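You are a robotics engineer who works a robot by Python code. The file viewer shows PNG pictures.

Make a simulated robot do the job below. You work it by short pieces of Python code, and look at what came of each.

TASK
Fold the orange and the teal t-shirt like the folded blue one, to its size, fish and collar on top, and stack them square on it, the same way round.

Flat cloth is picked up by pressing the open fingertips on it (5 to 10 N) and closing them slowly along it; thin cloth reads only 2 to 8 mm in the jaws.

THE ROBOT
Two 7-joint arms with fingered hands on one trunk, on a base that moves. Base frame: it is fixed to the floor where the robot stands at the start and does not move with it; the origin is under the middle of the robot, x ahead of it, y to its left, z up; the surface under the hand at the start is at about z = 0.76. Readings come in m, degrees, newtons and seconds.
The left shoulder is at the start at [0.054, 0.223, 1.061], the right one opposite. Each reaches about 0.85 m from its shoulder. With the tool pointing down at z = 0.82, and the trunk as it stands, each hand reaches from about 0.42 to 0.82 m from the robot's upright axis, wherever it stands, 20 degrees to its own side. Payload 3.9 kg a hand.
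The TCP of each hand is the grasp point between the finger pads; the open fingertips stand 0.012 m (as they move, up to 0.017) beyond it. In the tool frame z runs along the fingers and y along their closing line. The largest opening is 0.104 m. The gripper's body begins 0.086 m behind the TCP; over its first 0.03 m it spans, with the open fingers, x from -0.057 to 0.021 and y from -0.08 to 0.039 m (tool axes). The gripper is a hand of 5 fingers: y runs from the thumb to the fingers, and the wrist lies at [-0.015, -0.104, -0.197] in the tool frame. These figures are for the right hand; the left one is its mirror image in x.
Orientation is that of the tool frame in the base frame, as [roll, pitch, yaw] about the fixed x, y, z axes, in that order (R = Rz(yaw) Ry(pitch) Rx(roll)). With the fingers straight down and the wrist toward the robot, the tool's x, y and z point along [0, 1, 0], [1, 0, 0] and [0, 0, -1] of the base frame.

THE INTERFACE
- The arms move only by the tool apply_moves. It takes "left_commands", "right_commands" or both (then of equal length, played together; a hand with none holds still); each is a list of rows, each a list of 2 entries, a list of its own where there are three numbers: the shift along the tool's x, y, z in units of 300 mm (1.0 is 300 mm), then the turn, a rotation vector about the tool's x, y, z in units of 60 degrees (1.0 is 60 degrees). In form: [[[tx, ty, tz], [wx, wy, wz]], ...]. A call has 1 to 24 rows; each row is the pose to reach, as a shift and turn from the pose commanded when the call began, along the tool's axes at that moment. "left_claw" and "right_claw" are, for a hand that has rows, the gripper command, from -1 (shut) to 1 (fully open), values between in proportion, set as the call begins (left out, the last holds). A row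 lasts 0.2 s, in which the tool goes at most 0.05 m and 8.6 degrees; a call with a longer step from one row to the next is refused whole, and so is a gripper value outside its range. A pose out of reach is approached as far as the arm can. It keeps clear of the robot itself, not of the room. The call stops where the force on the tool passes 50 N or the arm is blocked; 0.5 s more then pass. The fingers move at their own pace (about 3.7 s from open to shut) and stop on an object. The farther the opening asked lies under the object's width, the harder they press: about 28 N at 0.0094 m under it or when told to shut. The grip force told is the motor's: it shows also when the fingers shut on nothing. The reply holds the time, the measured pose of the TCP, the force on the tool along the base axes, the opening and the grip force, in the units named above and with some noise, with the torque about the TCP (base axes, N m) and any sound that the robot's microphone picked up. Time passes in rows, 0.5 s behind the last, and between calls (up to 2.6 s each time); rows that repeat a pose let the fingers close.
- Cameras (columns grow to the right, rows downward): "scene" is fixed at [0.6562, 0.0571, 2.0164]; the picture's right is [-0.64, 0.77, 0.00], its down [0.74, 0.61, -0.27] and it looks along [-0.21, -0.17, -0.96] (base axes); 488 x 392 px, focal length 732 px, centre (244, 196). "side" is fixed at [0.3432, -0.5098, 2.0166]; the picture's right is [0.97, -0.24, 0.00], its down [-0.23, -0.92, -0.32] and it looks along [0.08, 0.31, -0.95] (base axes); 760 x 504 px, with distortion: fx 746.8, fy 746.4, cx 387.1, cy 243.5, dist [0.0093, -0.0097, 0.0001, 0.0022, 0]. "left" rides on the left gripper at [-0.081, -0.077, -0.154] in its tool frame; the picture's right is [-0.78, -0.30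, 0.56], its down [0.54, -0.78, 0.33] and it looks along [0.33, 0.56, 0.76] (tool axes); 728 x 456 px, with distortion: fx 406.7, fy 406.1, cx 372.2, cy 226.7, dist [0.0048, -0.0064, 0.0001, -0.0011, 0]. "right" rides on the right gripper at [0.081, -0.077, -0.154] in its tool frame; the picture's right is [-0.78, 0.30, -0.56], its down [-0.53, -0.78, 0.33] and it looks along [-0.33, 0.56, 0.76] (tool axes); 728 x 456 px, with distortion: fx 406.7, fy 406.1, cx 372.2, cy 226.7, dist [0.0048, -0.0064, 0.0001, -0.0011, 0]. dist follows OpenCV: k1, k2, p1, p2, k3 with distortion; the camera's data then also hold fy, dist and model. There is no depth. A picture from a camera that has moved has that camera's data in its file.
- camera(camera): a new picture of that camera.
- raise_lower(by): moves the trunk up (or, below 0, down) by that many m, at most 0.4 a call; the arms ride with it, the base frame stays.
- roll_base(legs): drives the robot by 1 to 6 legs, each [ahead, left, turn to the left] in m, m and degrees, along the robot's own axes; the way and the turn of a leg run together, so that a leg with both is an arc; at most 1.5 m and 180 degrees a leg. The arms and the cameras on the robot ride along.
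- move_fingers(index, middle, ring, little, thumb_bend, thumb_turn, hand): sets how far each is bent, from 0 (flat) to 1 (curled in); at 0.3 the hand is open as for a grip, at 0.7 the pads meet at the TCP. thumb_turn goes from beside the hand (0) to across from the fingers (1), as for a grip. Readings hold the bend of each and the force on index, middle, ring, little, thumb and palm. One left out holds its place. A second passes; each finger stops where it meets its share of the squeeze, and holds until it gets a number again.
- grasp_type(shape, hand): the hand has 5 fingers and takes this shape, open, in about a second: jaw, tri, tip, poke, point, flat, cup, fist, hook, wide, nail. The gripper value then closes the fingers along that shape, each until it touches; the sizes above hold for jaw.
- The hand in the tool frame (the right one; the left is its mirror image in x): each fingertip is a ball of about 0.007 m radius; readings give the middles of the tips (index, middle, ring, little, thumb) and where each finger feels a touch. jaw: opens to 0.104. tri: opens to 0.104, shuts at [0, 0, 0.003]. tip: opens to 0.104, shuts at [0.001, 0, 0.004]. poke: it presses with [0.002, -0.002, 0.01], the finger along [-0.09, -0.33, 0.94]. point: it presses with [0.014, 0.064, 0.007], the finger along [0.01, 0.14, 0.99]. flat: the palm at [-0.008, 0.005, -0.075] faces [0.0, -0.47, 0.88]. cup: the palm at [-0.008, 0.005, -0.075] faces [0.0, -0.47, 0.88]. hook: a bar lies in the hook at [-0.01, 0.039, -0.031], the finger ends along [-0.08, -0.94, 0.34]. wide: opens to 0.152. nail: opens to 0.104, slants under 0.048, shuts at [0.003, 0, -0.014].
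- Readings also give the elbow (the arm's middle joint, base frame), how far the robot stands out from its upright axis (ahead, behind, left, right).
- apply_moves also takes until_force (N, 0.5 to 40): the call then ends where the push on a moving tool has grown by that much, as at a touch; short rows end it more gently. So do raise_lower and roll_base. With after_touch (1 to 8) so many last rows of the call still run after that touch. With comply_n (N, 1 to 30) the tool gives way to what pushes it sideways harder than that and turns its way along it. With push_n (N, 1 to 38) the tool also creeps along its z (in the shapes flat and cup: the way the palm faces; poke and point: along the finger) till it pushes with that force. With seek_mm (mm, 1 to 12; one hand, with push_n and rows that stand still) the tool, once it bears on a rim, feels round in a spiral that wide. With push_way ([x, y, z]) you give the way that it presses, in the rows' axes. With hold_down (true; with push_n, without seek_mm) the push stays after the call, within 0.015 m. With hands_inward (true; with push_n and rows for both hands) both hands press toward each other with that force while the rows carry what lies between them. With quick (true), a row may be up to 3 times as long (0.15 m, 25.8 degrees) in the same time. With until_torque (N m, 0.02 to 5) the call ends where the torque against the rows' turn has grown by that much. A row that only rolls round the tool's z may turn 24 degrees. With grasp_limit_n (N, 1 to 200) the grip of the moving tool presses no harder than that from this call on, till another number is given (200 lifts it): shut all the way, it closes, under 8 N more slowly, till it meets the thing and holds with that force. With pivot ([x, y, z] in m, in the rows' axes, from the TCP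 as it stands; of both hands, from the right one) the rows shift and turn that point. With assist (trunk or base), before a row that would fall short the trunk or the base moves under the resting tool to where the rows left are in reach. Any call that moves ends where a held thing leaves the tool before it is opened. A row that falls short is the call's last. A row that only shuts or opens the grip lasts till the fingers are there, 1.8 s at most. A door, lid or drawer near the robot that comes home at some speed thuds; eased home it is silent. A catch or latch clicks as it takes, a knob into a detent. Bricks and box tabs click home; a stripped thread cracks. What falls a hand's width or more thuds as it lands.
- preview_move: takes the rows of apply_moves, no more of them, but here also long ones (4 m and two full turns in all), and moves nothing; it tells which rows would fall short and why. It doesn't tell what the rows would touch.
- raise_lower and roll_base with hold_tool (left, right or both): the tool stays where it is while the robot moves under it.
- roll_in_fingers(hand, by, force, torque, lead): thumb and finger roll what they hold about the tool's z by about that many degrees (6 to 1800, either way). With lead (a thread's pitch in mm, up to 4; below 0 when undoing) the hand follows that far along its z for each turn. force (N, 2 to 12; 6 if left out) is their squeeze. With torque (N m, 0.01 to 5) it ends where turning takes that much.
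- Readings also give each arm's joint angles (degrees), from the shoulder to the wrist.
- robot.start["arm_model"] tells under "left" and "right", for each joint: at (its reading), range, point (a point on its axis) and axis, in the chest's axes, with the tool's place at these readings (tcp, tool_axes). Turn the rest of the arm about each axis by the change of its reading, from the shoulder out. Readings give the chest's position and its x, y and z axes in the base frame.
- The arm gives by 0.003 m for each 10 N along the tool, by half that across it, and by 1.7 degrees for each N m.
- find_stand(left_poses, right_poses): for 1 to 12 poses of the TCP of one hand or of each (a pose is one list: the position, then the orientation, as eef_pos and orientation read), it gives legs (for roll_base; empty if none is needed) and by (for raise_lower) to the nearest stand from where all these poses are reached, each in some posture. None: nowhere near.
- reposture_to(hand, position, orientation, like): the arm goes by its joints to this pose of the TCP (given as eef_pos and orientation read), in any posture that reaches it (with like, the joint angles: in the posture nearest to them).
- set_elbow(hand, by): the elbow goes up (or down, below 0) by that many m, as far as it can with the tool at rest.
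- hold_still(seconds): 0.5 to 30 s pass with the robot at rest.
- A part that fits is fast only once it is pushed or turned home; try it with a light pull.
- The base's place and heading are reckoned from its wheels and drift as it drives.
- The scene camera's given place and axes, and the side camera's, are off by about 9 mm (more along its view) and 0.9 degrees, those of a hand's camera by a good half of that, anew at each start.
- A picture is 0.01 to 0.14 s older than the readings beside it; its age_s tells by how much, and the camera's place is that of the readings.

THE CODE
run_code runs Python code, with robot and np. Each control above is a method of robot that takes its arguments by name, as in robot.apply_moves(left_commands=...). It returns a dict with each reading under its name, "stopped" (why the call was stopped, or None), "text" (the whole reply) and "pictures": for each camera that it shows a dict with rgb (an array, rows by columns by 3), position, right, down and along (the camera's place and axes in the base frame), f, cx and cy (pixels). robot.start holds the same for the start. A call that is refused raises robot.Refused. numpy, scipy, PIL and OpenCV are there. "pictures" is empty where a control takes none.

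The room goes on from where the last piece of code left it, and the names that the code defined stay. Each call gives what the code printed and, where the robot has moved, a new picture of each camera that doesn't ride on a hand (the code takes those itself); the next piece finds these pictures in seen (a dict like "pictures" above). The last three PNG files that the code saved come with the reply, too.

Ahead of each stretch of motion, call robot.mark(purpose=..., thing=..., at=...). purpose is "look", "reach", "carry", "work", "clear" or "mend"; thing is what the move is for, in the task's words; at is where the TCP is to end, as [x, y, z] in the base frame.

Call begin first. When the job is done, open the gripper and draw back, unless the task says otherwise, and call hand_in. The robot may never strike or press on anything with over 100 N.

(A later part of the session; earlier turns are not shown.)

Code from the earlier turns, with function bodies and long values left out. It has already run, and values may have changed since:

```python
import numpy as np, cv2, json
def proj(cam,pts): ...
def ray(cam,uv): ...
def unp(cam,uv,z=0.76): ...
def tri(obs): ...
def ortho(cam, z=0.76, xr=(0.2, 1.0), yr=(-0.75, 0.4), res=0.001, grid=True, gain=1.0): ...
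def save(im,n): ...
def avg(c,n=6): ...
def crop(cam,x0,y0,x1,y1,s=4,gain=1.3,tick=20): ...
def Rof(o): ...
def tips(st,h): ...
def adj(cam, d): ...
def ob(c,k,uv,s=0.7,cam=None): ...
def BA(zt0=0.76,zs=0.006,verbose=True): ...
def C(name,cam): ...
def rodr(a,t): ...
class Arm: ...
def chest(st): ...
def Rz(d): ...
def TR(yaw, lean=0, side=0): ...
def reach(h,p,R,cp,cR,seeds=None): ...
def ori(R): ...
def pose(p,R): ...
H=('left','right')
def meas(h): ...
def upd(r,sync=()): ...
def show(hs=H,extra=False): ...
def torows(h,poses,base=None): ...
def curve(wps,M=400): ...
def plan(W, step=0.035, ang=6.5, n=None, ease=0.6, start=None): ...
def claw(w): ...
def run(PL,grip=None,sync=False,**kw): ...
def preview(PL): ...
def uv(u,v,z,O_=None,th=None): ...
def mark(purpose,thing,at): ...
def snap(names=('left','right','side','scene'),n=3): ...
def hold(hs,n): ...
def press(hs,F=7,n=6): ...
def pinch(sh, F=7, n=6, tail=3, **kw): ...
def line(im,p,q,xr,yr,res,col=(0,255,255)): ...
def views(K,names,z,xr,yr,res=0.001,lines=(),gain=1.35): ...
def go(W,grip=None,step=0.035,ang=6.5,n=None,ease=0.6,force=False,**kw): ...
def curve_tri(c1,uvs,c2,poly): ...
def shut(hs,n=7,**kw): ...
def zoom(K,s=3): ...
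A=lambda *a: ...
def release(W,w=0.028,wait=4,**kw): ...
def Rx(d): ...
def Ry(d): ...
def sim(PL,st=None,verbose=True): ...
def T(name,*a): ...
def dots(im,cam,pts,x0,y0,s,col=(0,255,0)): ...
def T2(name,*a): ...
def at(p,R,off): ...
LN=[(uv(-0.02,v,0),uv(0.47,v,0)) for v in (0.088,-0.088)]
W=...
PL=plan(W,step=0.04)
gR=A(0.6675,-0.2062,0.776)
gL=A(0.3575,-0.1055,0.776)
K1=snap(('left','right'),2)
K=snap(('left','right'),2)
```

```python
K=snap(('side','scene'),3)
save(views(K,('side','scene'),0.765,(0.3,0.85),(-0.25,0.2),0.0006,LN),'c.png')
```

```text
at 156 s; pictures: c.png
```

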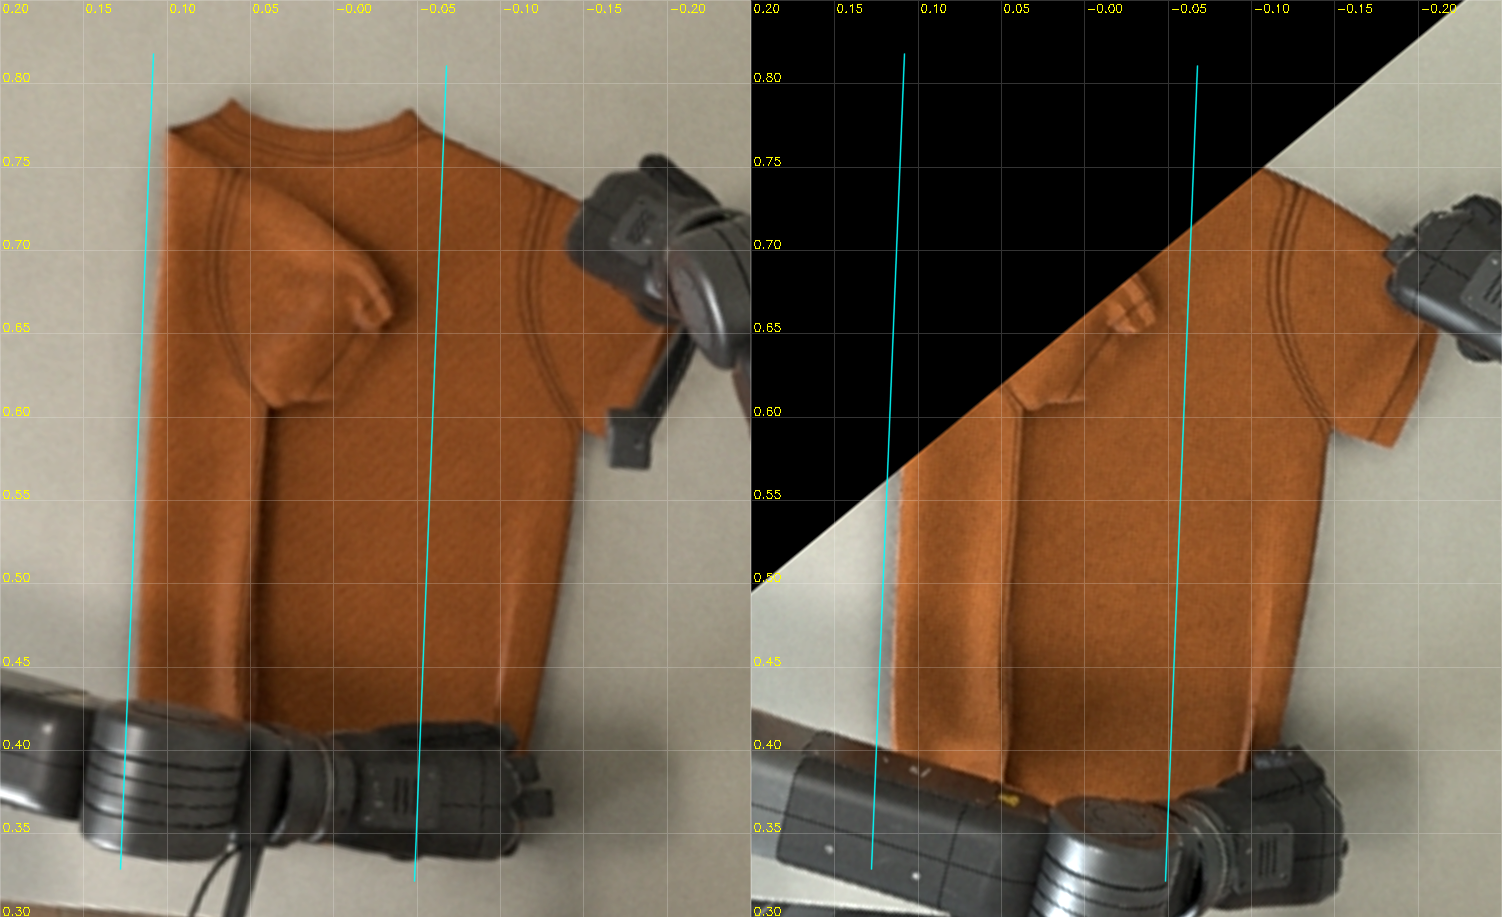

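```python
O=np.array([0.345,0.033]);TH=-3.3
LN=[(uv(-0.02,v,0),uv(0.47,v,0)) for v in (0.090,-0.086)]
W={'right':[(uv(0.343,-0.192,0.835),TR(58)),(uv(0.346,-0.135,0.882),TR(63,-3)),(uv(0.348,-0.075,0.888),TR(68,-5)),(uv(0.348,-0.005,0.852),TR(72,-6)),(uv(0.348,0.038,0.800),TR(74,-6))],
   'left':[(uv(0.019,-0.122,0.793),TR(-93,2)),(uv(0.02,-0.102,0.807),TR(-93,10)),(uv(0.02,-0.082,0.811),TR(-93,18)),(uv(0.02,-0.060,0.803),TR(-93,26)),(uv(0.02,-0.046,0.787),TR(-93,30))]}
sim(plan(W,step=0.028))
mark('work','orange t-shirt',W['right'][-1][0])
go(W,step=0.028);show(extra=True)
K=snap(n=2)
save(np.hstack([K['left']['rgb'],K['right']['rgb']]),'b.png')
save(views(K,('side','scene','left'),0.766,(0.3,0.85),(-0.2,0.2),0.0008,LN),'c.png')
```

```text
right elbow min z 0.952 min y -0.392 end [ 0.428 -0.19   0.974] wrist end [ 0.694 -0.006  0.96 ] minz 0.936 q [114.   8. -88.  43. 111. -72. -41.] err 0.0002
left elbow min z 0.838 min y 0.300 end [0.354 0.467 0.838] wrist end [0.384 0.123 0.884] minz 0.884 q [ 85.  38. -72. 129.  86. -37.  -9.] err 0.0002
t=160.7 stopped: None
  l [0.3634, -0.0132, 0.7864] [150.1, 0.0, -3.1] F [-0.5, 0.0, 0.1] w 0.0 g 6.8 elb [0.352, 0.467, 0.836]
    ff [0.1, 0.1, 0.1, 0.0, 0.1, 0.0] tips [[-0.0077, 0.0037, 0.0045], [0.0123, 0.0027, 0.004], [0.0282, -0.0002, 0.0006], [0.0438, 0.0013, -0.0124], [0.0001, -0.0081, 0.0047]] q [84.3, 37.4, -71.2, 129.5, 85.3, -38.1, -9.2]
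  r [0.694, 0.0502, 0.7981] [-173.9, -0.2, 164.0] F [-0.4, -0.5, -0.1] w 0.0 g 6.8 elb [0.427, -0.193, 0.972]
    ff [0.0, 0.1, 0.0, 0.0, 0.0, 0.1] tips [[0.0064, 0.0031, 0.0036], [-0.0108, 0.0009, 0.0043], [-0.0276, -0.0004, 0.0011], [-0.0432, 0.002, -0.0118], [-0.0011, -0.0105, 0.0043]] q [113.6, 8.8, -85.5, 44.5, 109.0, -72.7, -40.0]
at 161 s; pictures: scene, side, b.png, c.png
```

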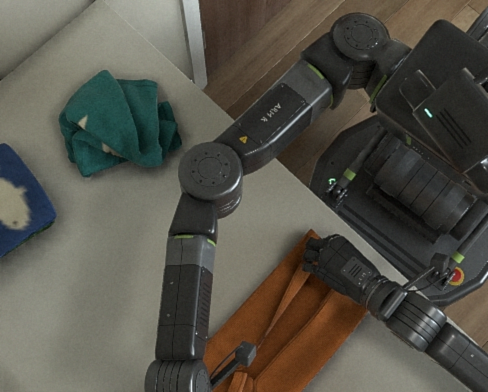

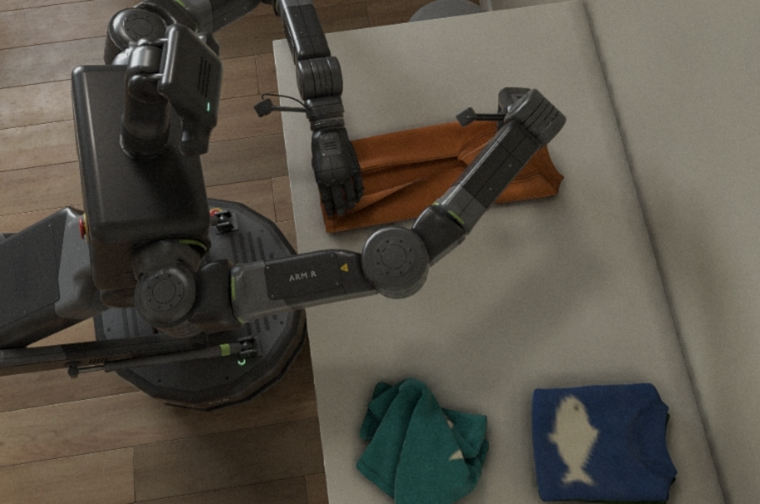

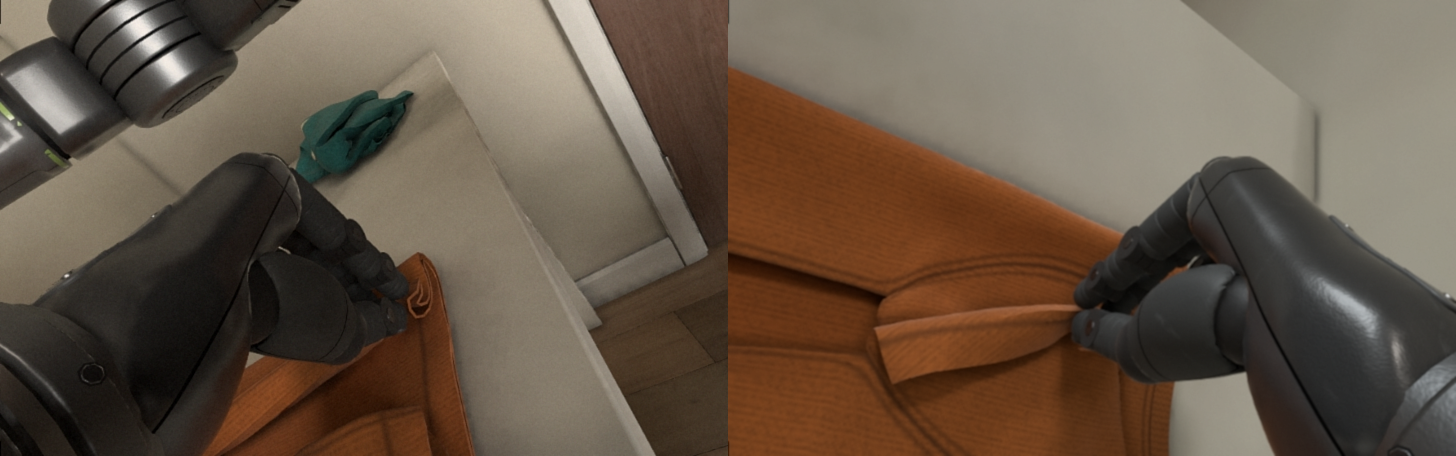

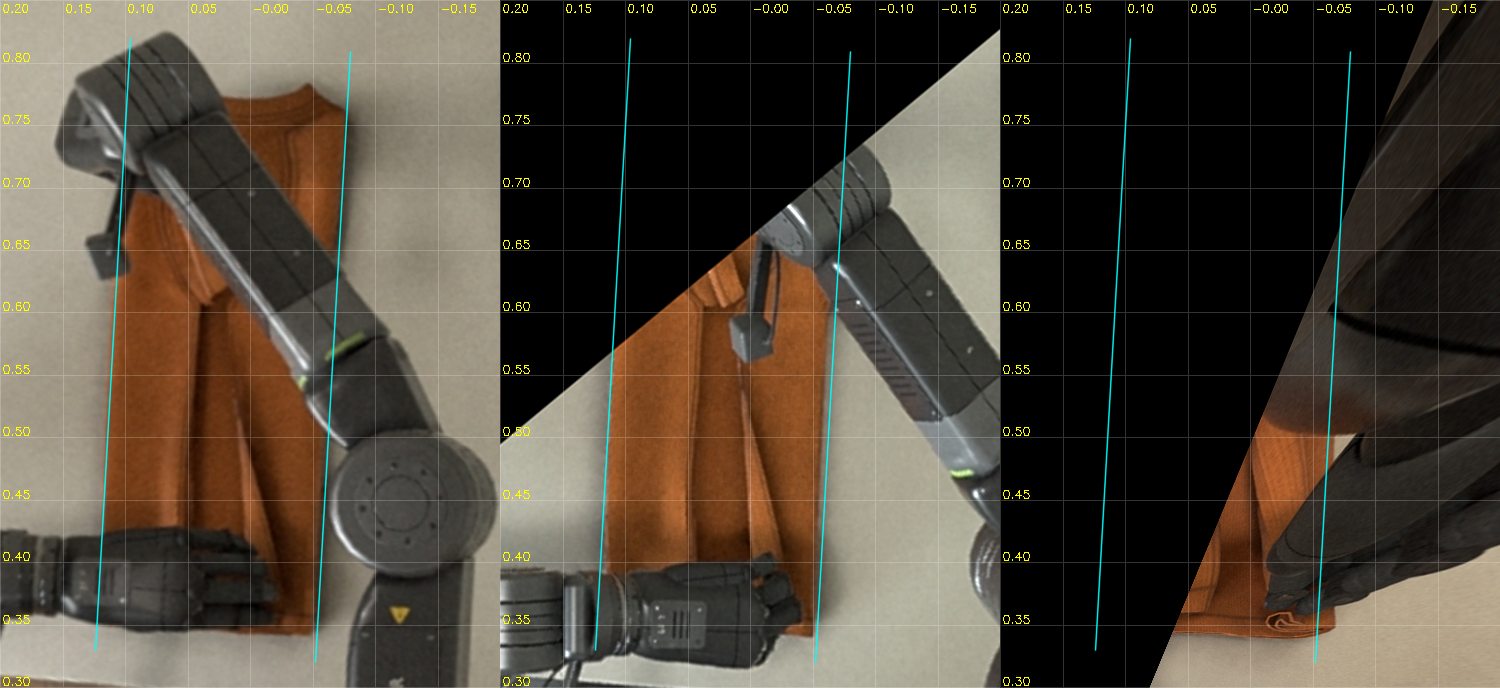

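```python
mark('clear','orange t-shirt',[0.68,0.05,0.85])
release({'left':[(A(0.364,0.004,0.800),TR(-93,27)),(A(0.368,0.030,0.835),TR(-92,15))],
         'right':[(A(0.694,0.062,0.812),TR(72,-4)),(A(0.680,0.060,0.85),TR(66,0))]},w=0.026,wait=4,step=0.02);show()
K=snap(n=2)
save(np.hstack([K['left']['rgb'],K['right']['rgb']]),'b.png')
save(views(K,('side','scene','left'),0.766,(0.3,0.85),(-0.2,0.2),0.0008,LN),'c.png')
```

```text
t=163.9 stopped: None
  l [0.369, 0.0307, 0.8347] [165.2, 0.0, -2.1] F [-0.2, 0.1, -0.1] w 0.0264 g 0.1 elb [0.371, 0.47, 0.91]
  r [0.6793, 0.0601, 0.8487] [-179.9, -0.2, 156.0] F [-0.1, -0.2, -0.1] w 0.0249 g 0.0 elb [0.418, -0.233, 0.995]
at 164 s; pictures: scene, side, b.png, c.png
```

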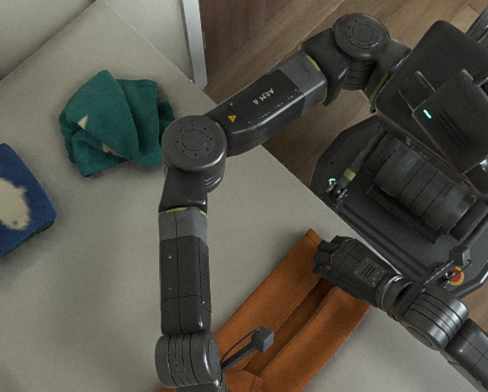

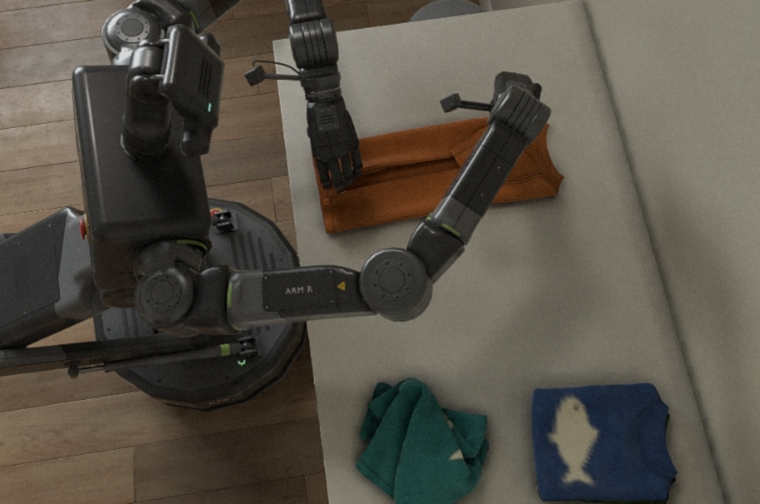

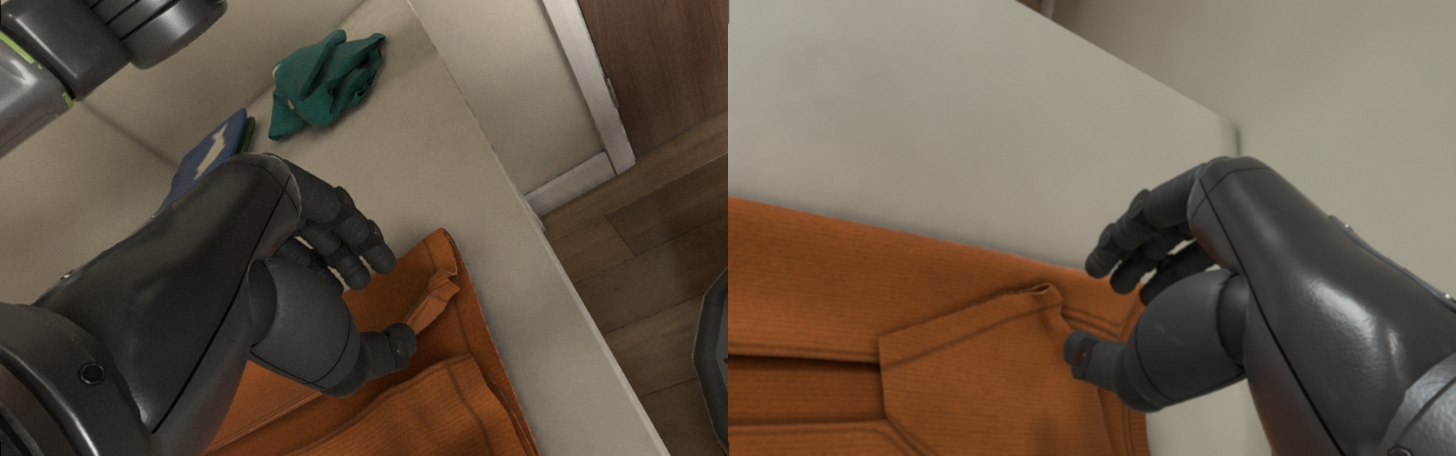

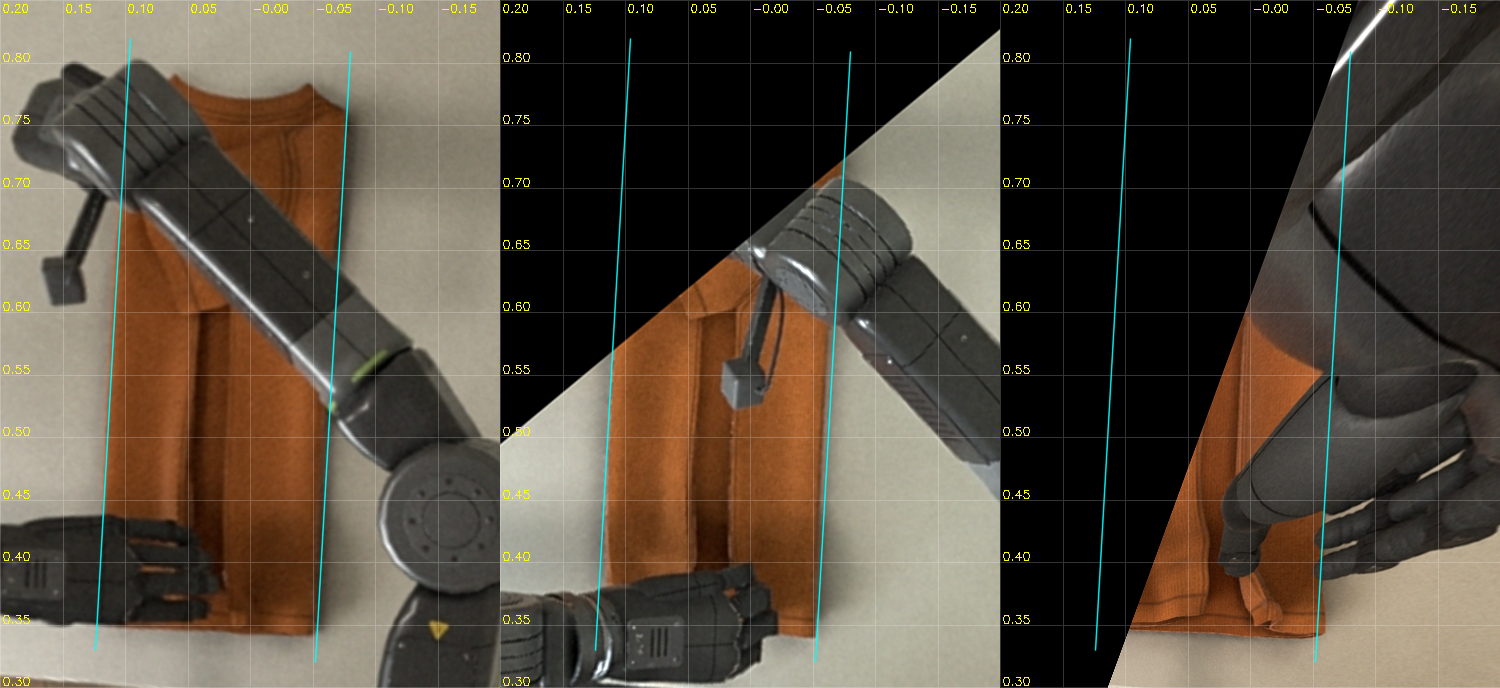

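```python
def check(PL,zmin=0.86):
    o=sim(PL)
    for h,(E,Wr,Q) in o.items():
        over=(E[:,0]>0.19)&(E[:,1]<0.43)
        if over.any() and E[over,2].min()<zmin: print('!! elbow low',h,np.round(E[over][E[over,2].argmin()],3))
        d=E[:,1]-(-0.636-0.092*E[:,0])
        if d.min()<0.11: print('!! elbow near wall',h,round(d.min(),3))
        d=Wr[:,1]-(-0.636-0.092*Wr[:,0])
        if d.min()<0.09: print('!! wrist near wall',h,round(d.min(),3))
    return o
print(unp(K['side'],[(316,151),(327,233.5)],0.768),unp(K['scene'],[(311,228)],0.768),unp(K['left'],[(443,227)],0.768))
gL=uv(0.018,0.064,0.815);gR=uv(0.018,-0.062,0.815)
W={'left':[(uv(0.03,0.05,0.85),TR(-78,6)),(gL,TR(-58)),(uv(0.018,0.064,0.776),TR(-58)),(uv(0.09,0.066,0.86),TR(-52)),(uv(0.235,0.068,0.955),TR(-45,-8)),(uv(0.33,0.068,0.89),TR(-40,-10)),(uv(0.403,0.068,0.802),TR(-35,-10))],
   'right':[(uv(0.15,-0.08,0.87),TR(58)),(gR,TR(52)),(uv(0.018,-0.062,0.776),TR(52)),(uv(0.09,-0.064,0.86),TR(46)),(uv(0.235,-0.066,0.955),TR(38,-8)),(uv(0.33,-0.066,0.89),TR(33,-10)),(uv(0.403,-0.066,0.802),TR(28,-10))]}
PL=plan(W,step=0.05);check(PL);print(len(PL['left']),preview(PL)['text'][:900])
```

```text
[[ 0.35819463  0.11066073  0.768     ]
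 [ 0.34343694 -0.05152346  0.768     ]] [[ 0.34042871 -0.0495543   0.768     ]] [[ 0.34176279 -0.05587853  0.768     ]]
left elbow min z 0.912 min y 0.253 end [0.43  0.253 0.973] wrist end [0.724 0.115 0.965] minz 0.941 q [114.  -2. -81.  26.  87. -72.  -7.] err 0.0022
right elbow min z 0.986 min y -0.428 end [ 0.421 -0.238  0.986] wrist end [ 0.712 -0.09   0.965] minz 0.947 q [117.  17. -93.  47.  95. -68.   3.] err 0.0269
25 right hand would fall short: row 11, 12 (row 11: joint 4 at its end (1 is at the shoulder); short by 0.02 m and 1.0 degrees; another posture of the arm reaches the last pose; with assist the robot looks for a place from which the rows are in reach)
left fingertips at the last pose, as now bent (base frame): [[0.765, 0.062, 0.794], [0.774, 0.076, 0.794], [0.785, 0.088, 0.798], [0.797, 0.099, 0.81], [0.735, 0.09, 0.802]]
right fingertips at the last pose, as now bent (base frame): [[0.757, -0.042, 0.793], [0.765, -0.057, 0.793], [0.775, -0.071, 0.796], [0.785, -0.083, 0.808], [0.724, -0.067, 0.801]]
at 164 s; pictures: scene, side
```

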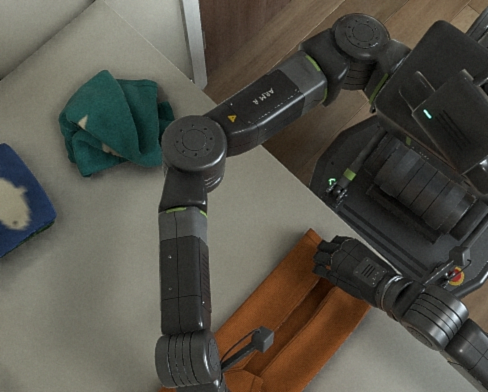

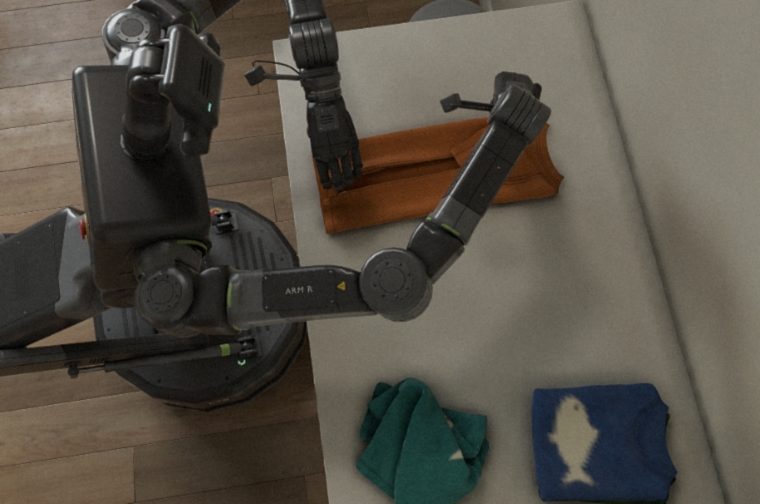

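```python
gL=A(0.3667,0.0935,0.812);gR=A(0.360,-0.031,0.812)
W={'left':[(A(0.372,0.07,0.845),TR(-82,8)),(A(0.37,0.10,0.84),TR(-72,3)),(gL,TR(-68))],
   'right':[(A(0.58,-0.04,0.87),TR(66)),(A(0.42,-0.06,0.855),TR(66)),(gR,TR(66))]}
PL=plan(W,step=0.04);check(PL)
PL2=dict(PL);print(preview({'left':[PL['left'][-1],(gL-[0,0,0.04],TR(-68))],'right':[PL['right'][-1],(gR-[0,0,0.04],TR(66))]})['text'][:300])
mark('reach','orange t-shirt',gR-[0,0,0.036])
go(W,grip={'left':0.029,'right':0.029},step=0.04);show()
K=snap(n=3)
save(np.hstack([views(K,('left','right'),0.767,(0.29,0.49),(-0.1,0.16),0.0003)]),'c.png')
save(views(K,('side','scene'),0.768,(0.3,0.85),(-0.2,0.2),0.0006,LN),'b.png')
```

```text
left elbow min z 0.912 min y 0.473 end [0.359 0.492 0.949] wrist end [0.354 0.165 0.965] minz 0.965 q [110.  43. -74. 138.  84. -68.  31.] err 0.0002
right elbow min z 0.990 min y -0.442 end [ 0.289 -0.429  0.99 ] wrist end [ 0.354 -0.101  0.968] minz 0.968 q [123.  58. -88. 141.  95. -58.  20.] err 0.0087
every row is in reach
left fingertips at the last pose, as now bent (base frame): [[0.37, 0.074, 0.767], [0.386, 0.08, 0.767], [0.401, 0.085, 0.771], [0.416, 0.09, 0.783], [0.36, 0.114, 0.768]]
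right fingertips at the last pose, as now bent (base frame): [[0.362, -0.012, 0.767], [0.378, -0.018, 0.76
t=167.8 stopped: None
  l [0.3689, 0.0944, 0.8111] [180.0, -0.1, 21.8] F [-0.3, 0.3, 0.0] w 0.0282 g 0.0 elb [0.355, 0.493, 0.946]
  r [0.3603, -0.0322, 0.8113] [-179.8, -0.3, 156.0] F [-0.1, -0.3, -0.2] w 0.0271 g 0.2 elb [0.282, -0.432, 0.993]
at 168 s; pictures: scene, side, c.png, b.png
```

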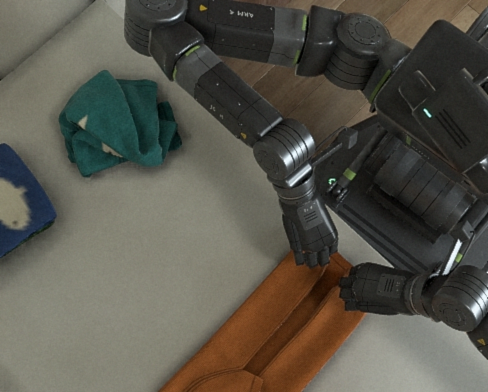

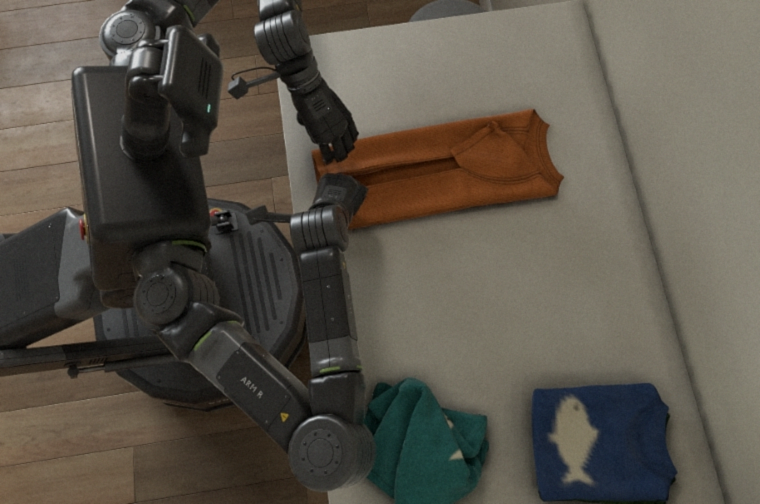

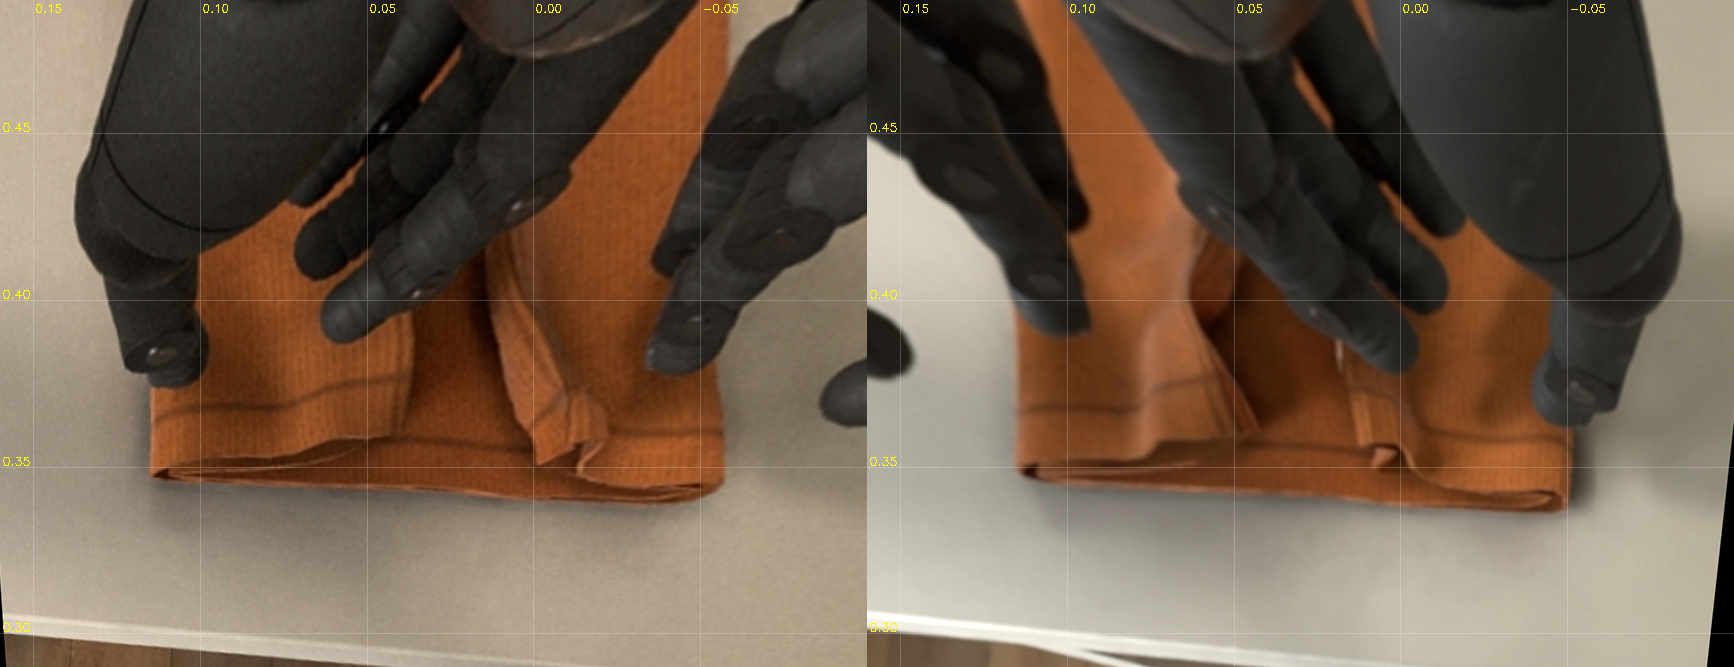

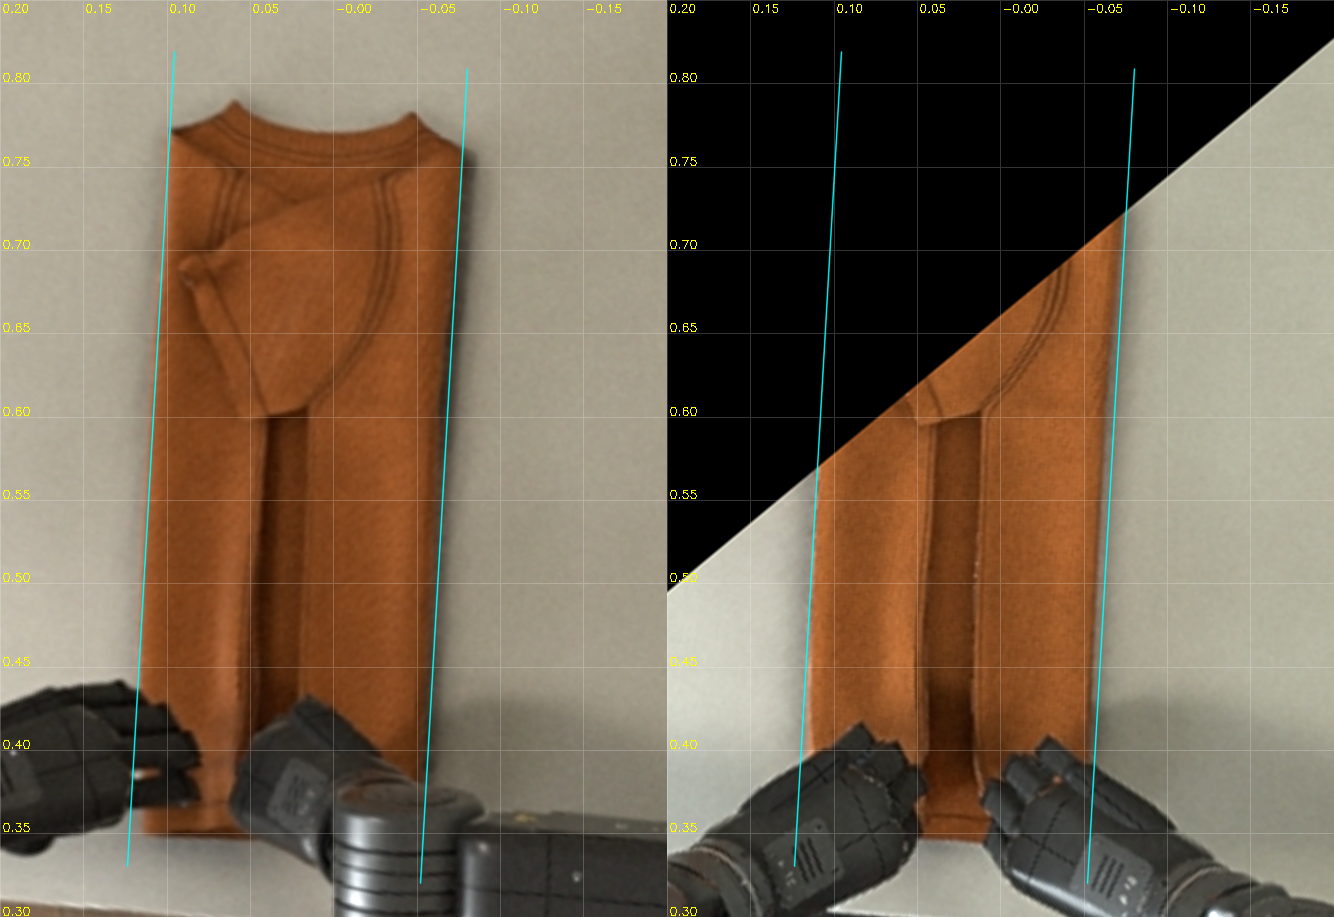

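```python
gL=A(0.3650,0.0935,0.780);gR=A(0.359,-0.0305,0.780)
mark('reach','orange t-shirt',gR)
go({'left':[(gL,TR(-68))],'right':[(gR,TR(66))]},step=0.02)
press(H,6,4);show()
K1=snap(('left','right'),2)
mark('work','orange t-shirt',gR)
pinch({'left':0.002,'right':0.002},F=6,n=6,tail=2,grasp_limit_n=7);show(extra=True)
K=snap(('left','right'),2)
save(np.vstack([zoom(K1),zoom(K)]),'a.png')
```

```text
t=170.3 stopped: None
  l [0.3668, 0.0943, 0.7747] [179.6, -0.1, 21.7] F [0.2, 0.5, 6.1] w 0.0288 g 0.2 elb [0.351, 0.497, 0.926]
  r [0.3617, -0.0311, 0.7742] [179.9, -0.3, 156.0] F [-1.0, 0.3, 5.8] w 0.0283 g 0.1 elb [0.286, -0.433, 0.974]
t=173.8 stopped: None
  l [0.3672, 0.0922, 0.7751] [179.8, -0.1, 21.7] F [-1.6, 0.0, 6.4] w 0.0 g 7.1 elb [0.353, 0.495, 0.926]
    ff [0.0, 0.0, 0.1, 0.0, 0.1, 0.1] tips [[-0.0058, 0.0099, 0.0036], [0.0113, 0.006, 0.0052], [0.0264, 0.0009, -0.0004], [0.0431, 0.0043, -0.012], [-0.0001, -0.0046, 0.0025]] q [104.5, 43.6, -77.4, 139.8, 76.8, -65.9, 30.5]
  r [0.3624, -0.0292, 0.7751] [179.9, -0.2, 156.0] F [0.5, -0.3, 5.3] w 0.0 g 7.4 elb [0.289, -0.431, 0.974]
    ff [0.0, 0.0, 0.0, 0.1, 0.0, 0.0] tips [[0.0053, 0.0092, 0.0047], [-0.0109, 0.0075, 0.0041], [-0.0275, 0.002, -0.0002], [-0.0439, 0.0042, -0.0121], [-0.0011, -0.0067, 0.0046]] q [119.2, 58.2, -92.5, 143.8, 83.9, -54.7, 24.2]
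at 174 s; pictures: scene, side, a.png
```

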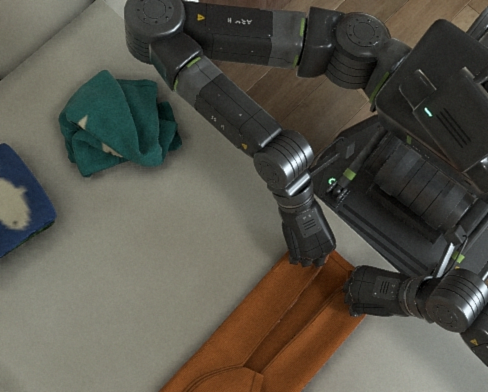

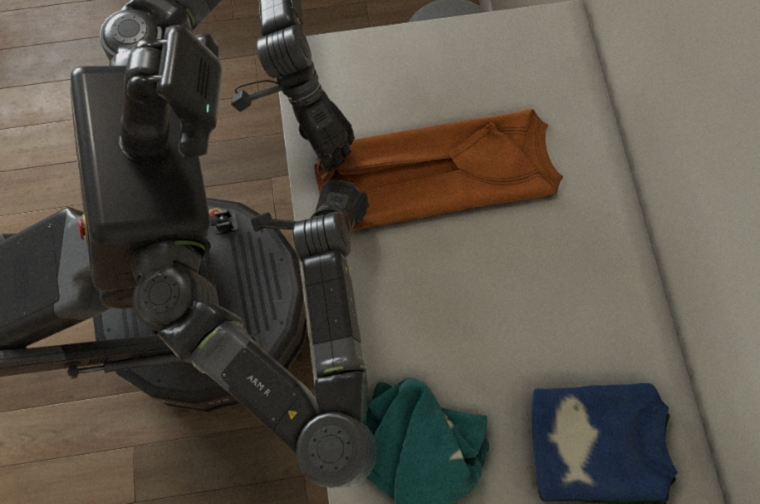

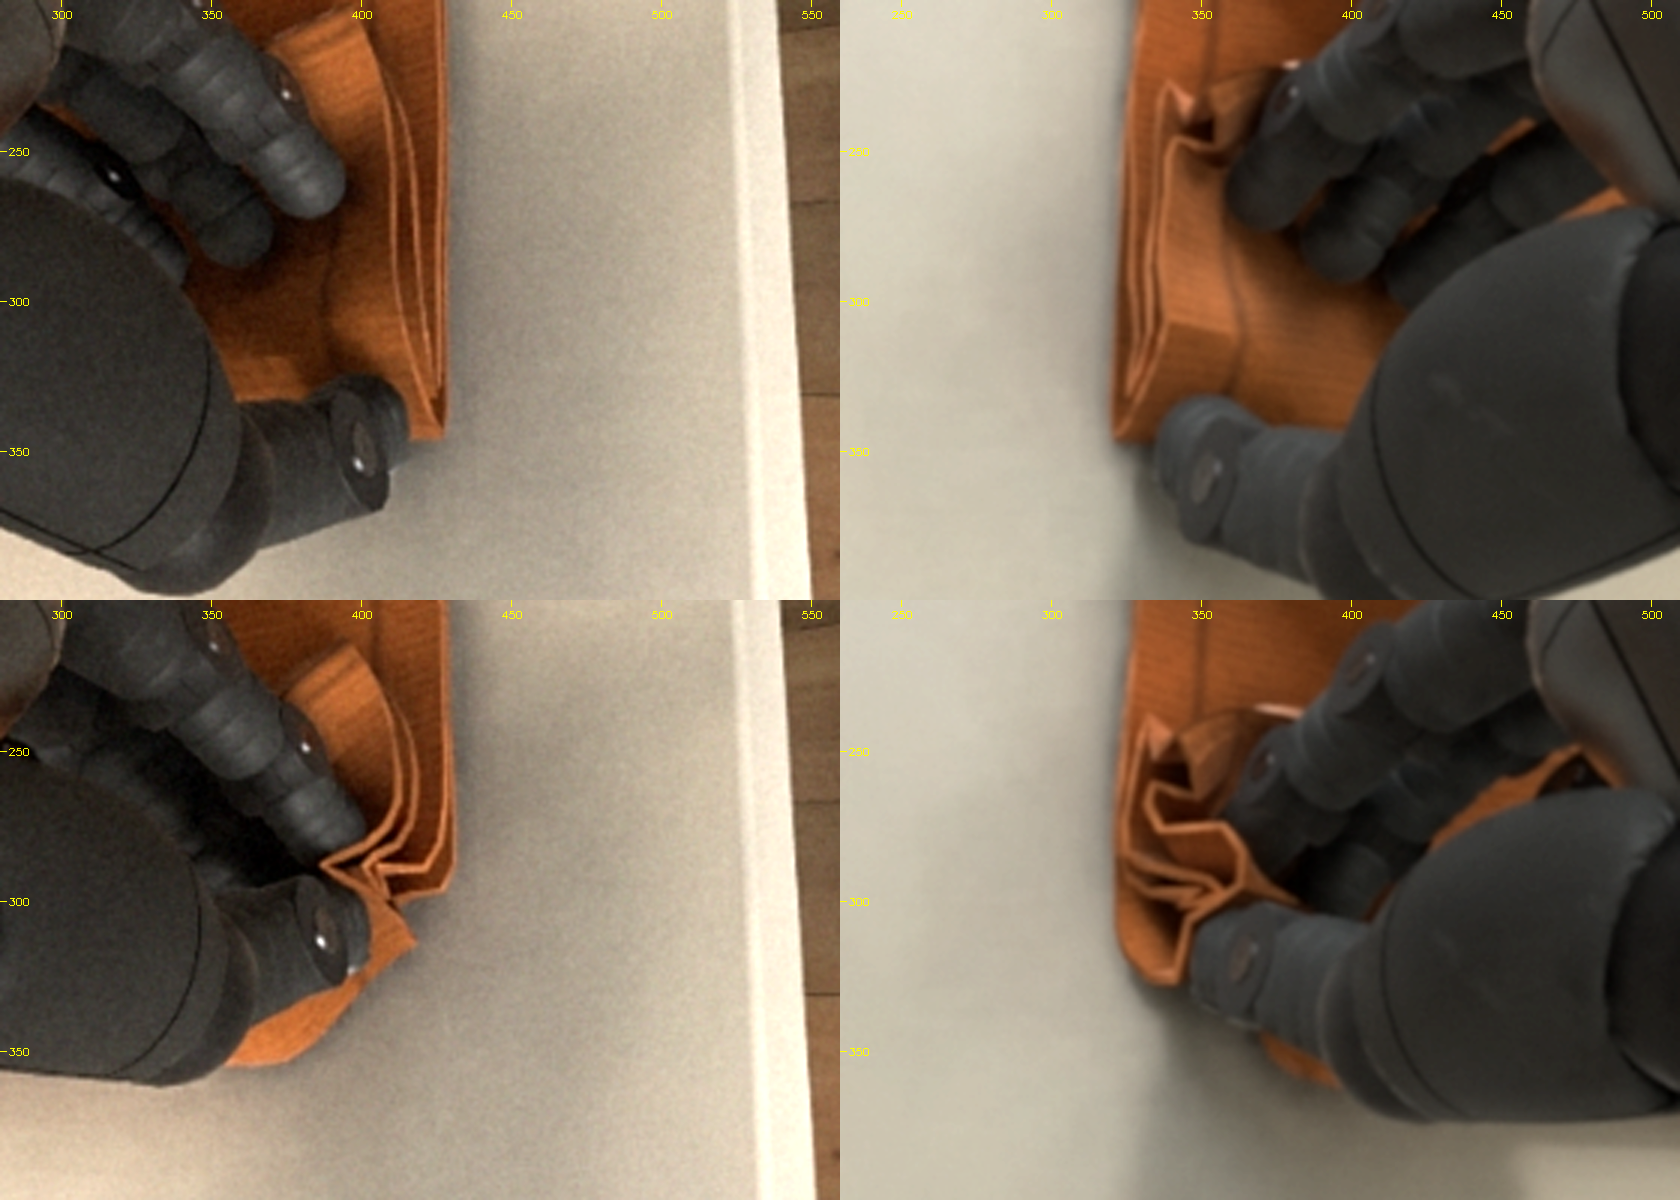

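```python
W={'left':[(uv(0.045,0.062,0.822),TR(-66)),(uv(0.12,0.064,0.895),TR(-60)),(uv(0.225,0.065,0.945),TR(-52,-5)),(uv(0.32,0.065,0.892),TR(-44,-9)),(uv(0.365,0.065,0.842),TR(-40,-10))],
   'right':[(uv(0.045,-0.061,0.822),TR(62)),(uv(0.12,-0.062,0.895),TR(55)),(uv(0.225,-0.063,0.945),TR(46,-5)),(uv(0.32,-0.063,0.892),TR(38,-9)),(uv(0.365,-0.063,0.842),TR(34,-10))]}
check(plan(W,step=0.032))
mark('work','orange t-shirt',uv(0.403,0.065,0.802))
go(W,step=0.032);show(extra=True)
K=snap(n=2)
save(np.hstack([K['left']['rgb'],K['right']['rgb']]),'b.png')
LN2=LN+[(uv(0.220,-0.11,0),uv(0.220,0.11,0))]
save(views(K,('side','scene','left','right'),0.772,(0.45,0.85),(-0.15,0.17),0.0008,LN2),'c.png')
```

```text
left elbow min z 0.931 min y 0.301 end [0.427 0.301 0.988] wrist end [0.689 0.116 1.005] minz 0.938 q [117.   6. -80.  45.  88. -76.  -1.] err 0.0001
right elbow min z 0.978 min y -0.428 end [ 0.406 -0.266  1.01 ] wrist end [ 0.678 -0.088  1.005] minz 0.940 q [122.  22. -93.  58.  98. -71.   3.] err 0.0094
t=178.7 stopped: None
  l [0.7131, 0.0759, 0.8414] [-170.1, -0.2, 49.9] F [-0.2, 0.1, 0.0] w 0.0 g 7.1 elb [0.426, 0.305, 0.987]
    ff [0.1, 0.1, 0.0, 0.1, 0.0, 0.1] tips [[-0.0058, 0.0099, 0.0036], [0.0113, 0.006, 0.0052], [0.0264, 0.0009, -0.0004], [0.0431, 0.0043, -0.012], [0.0, -0.0041, 0.003]] q [115.7, 7.3, -78.3, 47.0, 86.1, -76.4, -0.3]
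  r [0.7059, -0.0502, 0.8401] [-170.0, 0.0, 124.2] F [0.1, -0.1, -0.3] w 0.0 g 7.2 elb [0.405, -0.2689, 1.01]
    ff [0.0, 0.0, 0.0, 0.1, 0.0, 0.1] tips [[0.0053, 0.0092, 0.0047], [-0.0113, 0.0086, 0.0041], [-0.0283, 0.0008, 0.0004], [-0.0439, 0.0042, -0.0121], [-0.0011, -0.0067, 0.0046]] q [121.3, 22.3, -91.8, 59.8, 96.6, -71.2, 3.8]
at 180 s; pictures: scene, side, b.png, c.png
```

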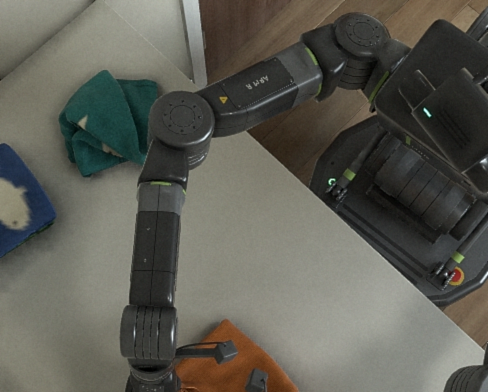

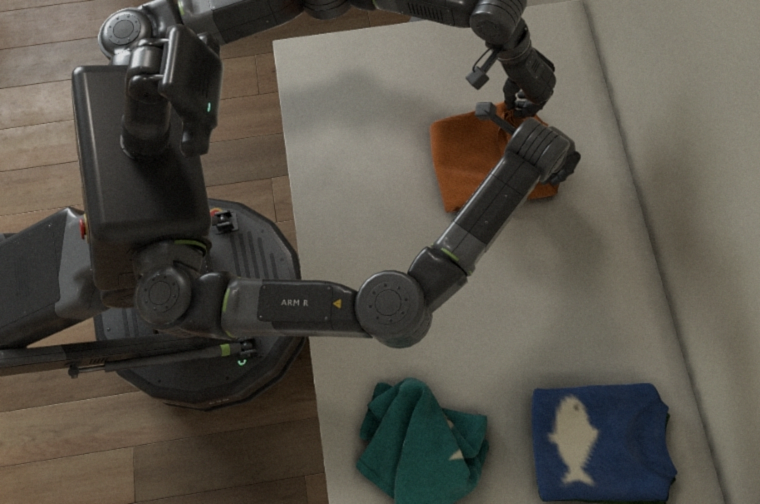

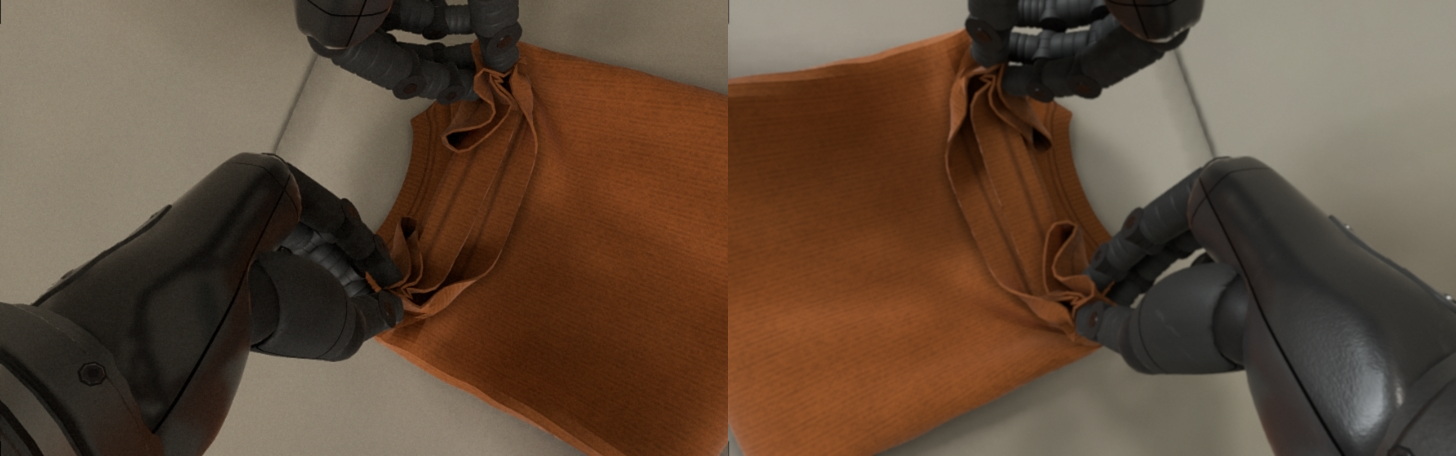

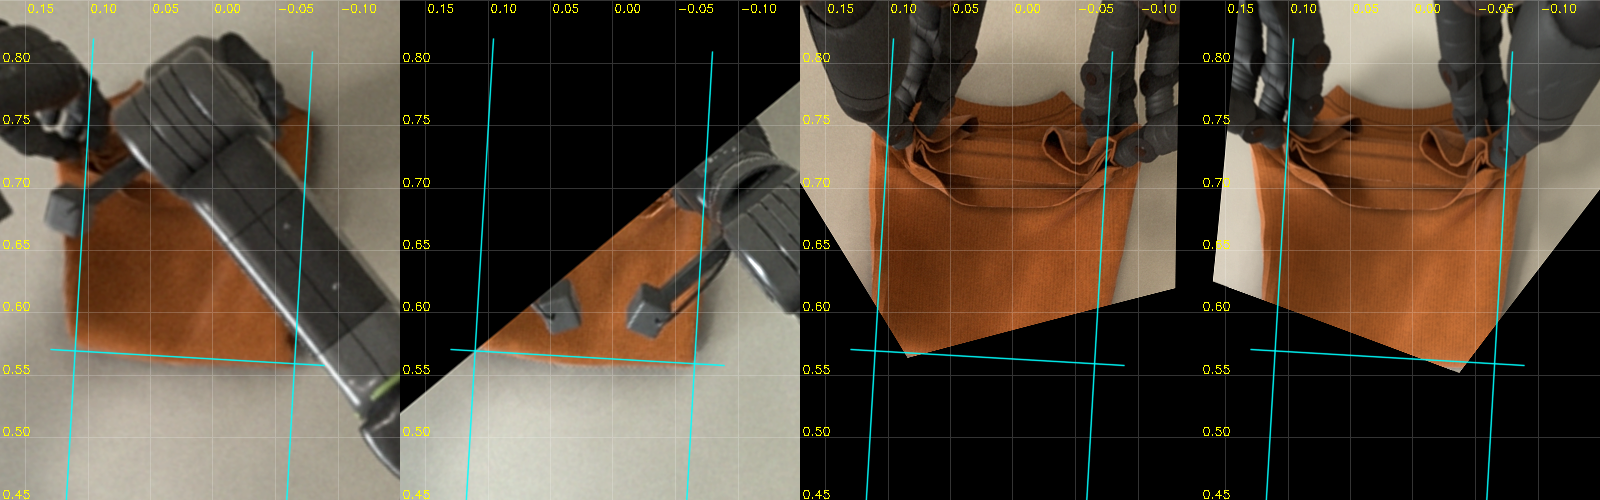

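```python
W={'left':[(uv(0.371,0.065,0.82),Ry(18)@TR(-38)),(uv(0.374,0.066,0.803),Ry(22)@TR(-36))],
   'right':[(uv(0.371,-0.063,0.82),Ry(18)@TR(32)),(uv(0.374,-0.064,0.803),Ry(22)@TR(30))]}
PL=plan(W,step=0.015);check(PL)
W3={'left':[(uv(0.388,0.068,0.818),Ry(16)@TR(-36)),(uv(0.395,0.075,0.85),Ry(6)@TR(-36))],'right':[(uv(0.388,-0.066,0.818),Ry(16)@TR(30)),(uv(0.395,-0.073,0.85),Ry(6)@TR(30))]}
print(preview({h:PL[h]+W3[h] for h in H})['text'][:300])
go(W,step=0.015);show()
K1=snap(('left','right'),2)
mark('clear','orange t-shirt',uv(0.395,0.075,0.85))
release(W3,w=0.026,wait=4,step=0.02);show()
K=snap(n=2)
save(np.vstack([np.hstack([K1['left']['rgb'],K1['right']['rgb']]),np.hstack([K['left']['rgb'],K['right']['rgb']])]),'b.png')
save(views(K,('side','scene','left','right'),0.78,(0.45,0.85),(-0.15,0.17),0.0008,LN2),'c.png')
```

```text
left elbow min z 0.978 min y 0.216 end [0.424 0.216 0.98 ] wrist end [0.727 0.133 0.963] minz 0.963 q [115.  -9. -74.   7.  93. -82. -16.] err 0.0062
right elbow min z 0.982 min y -0.260 end [ 0.426 -0.214  0.982] wrist end [ 0.722 -0.101  0.965] minz 0.965 q [116.  13. -90.  35. 105. -80.  -4.] err 0.0002
left hand would fall short: row 4, 5 (row 4: the arm is stretched; short by 0.009 m and 3.0 degrees; another posture of the arm reaches the last pose; with assist the robot looks for a place from which the rows are in reach)
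left fingertips at the last pose, as now bent (base frame): [[0.747, 0.073,
Traceback (most recent call last):
  File "code67", line 7, in <module>
    go(W,step=0.015);show()
    ~~^^^^^^^^^^^^^^
  File "code17", line 6, in go
    raise RuntimeError(t[:900])
RuntimeError: left hand would fall short: row 4 (row 4: the arm is stretched; short by 0.009 m and 3.0 degrees; the last pose is in reach with the trunk moved by -0.05 m; with assist the robot looks for a place from which the rows are in reach)
left fingertips at the last pose, as now bent (base frame): [[0.725, 0.066, 0.798], [0.73, 0.082, 0.794], [0.738, 0.097, 0.797], [0.753, 0.109, 0.804], [0.718, 0.079, 0.801]]
right fingertips at the last pose, as now bent (base frame): [[0.717, -0.042, 0.795], [0.724, -0.057, 0.793], [0.728, -0.075, 0.796], [0.742, -0.087, 0.803], [0.708, -0.056, 0.8]]
at 180 s; pictures: scene, side
```

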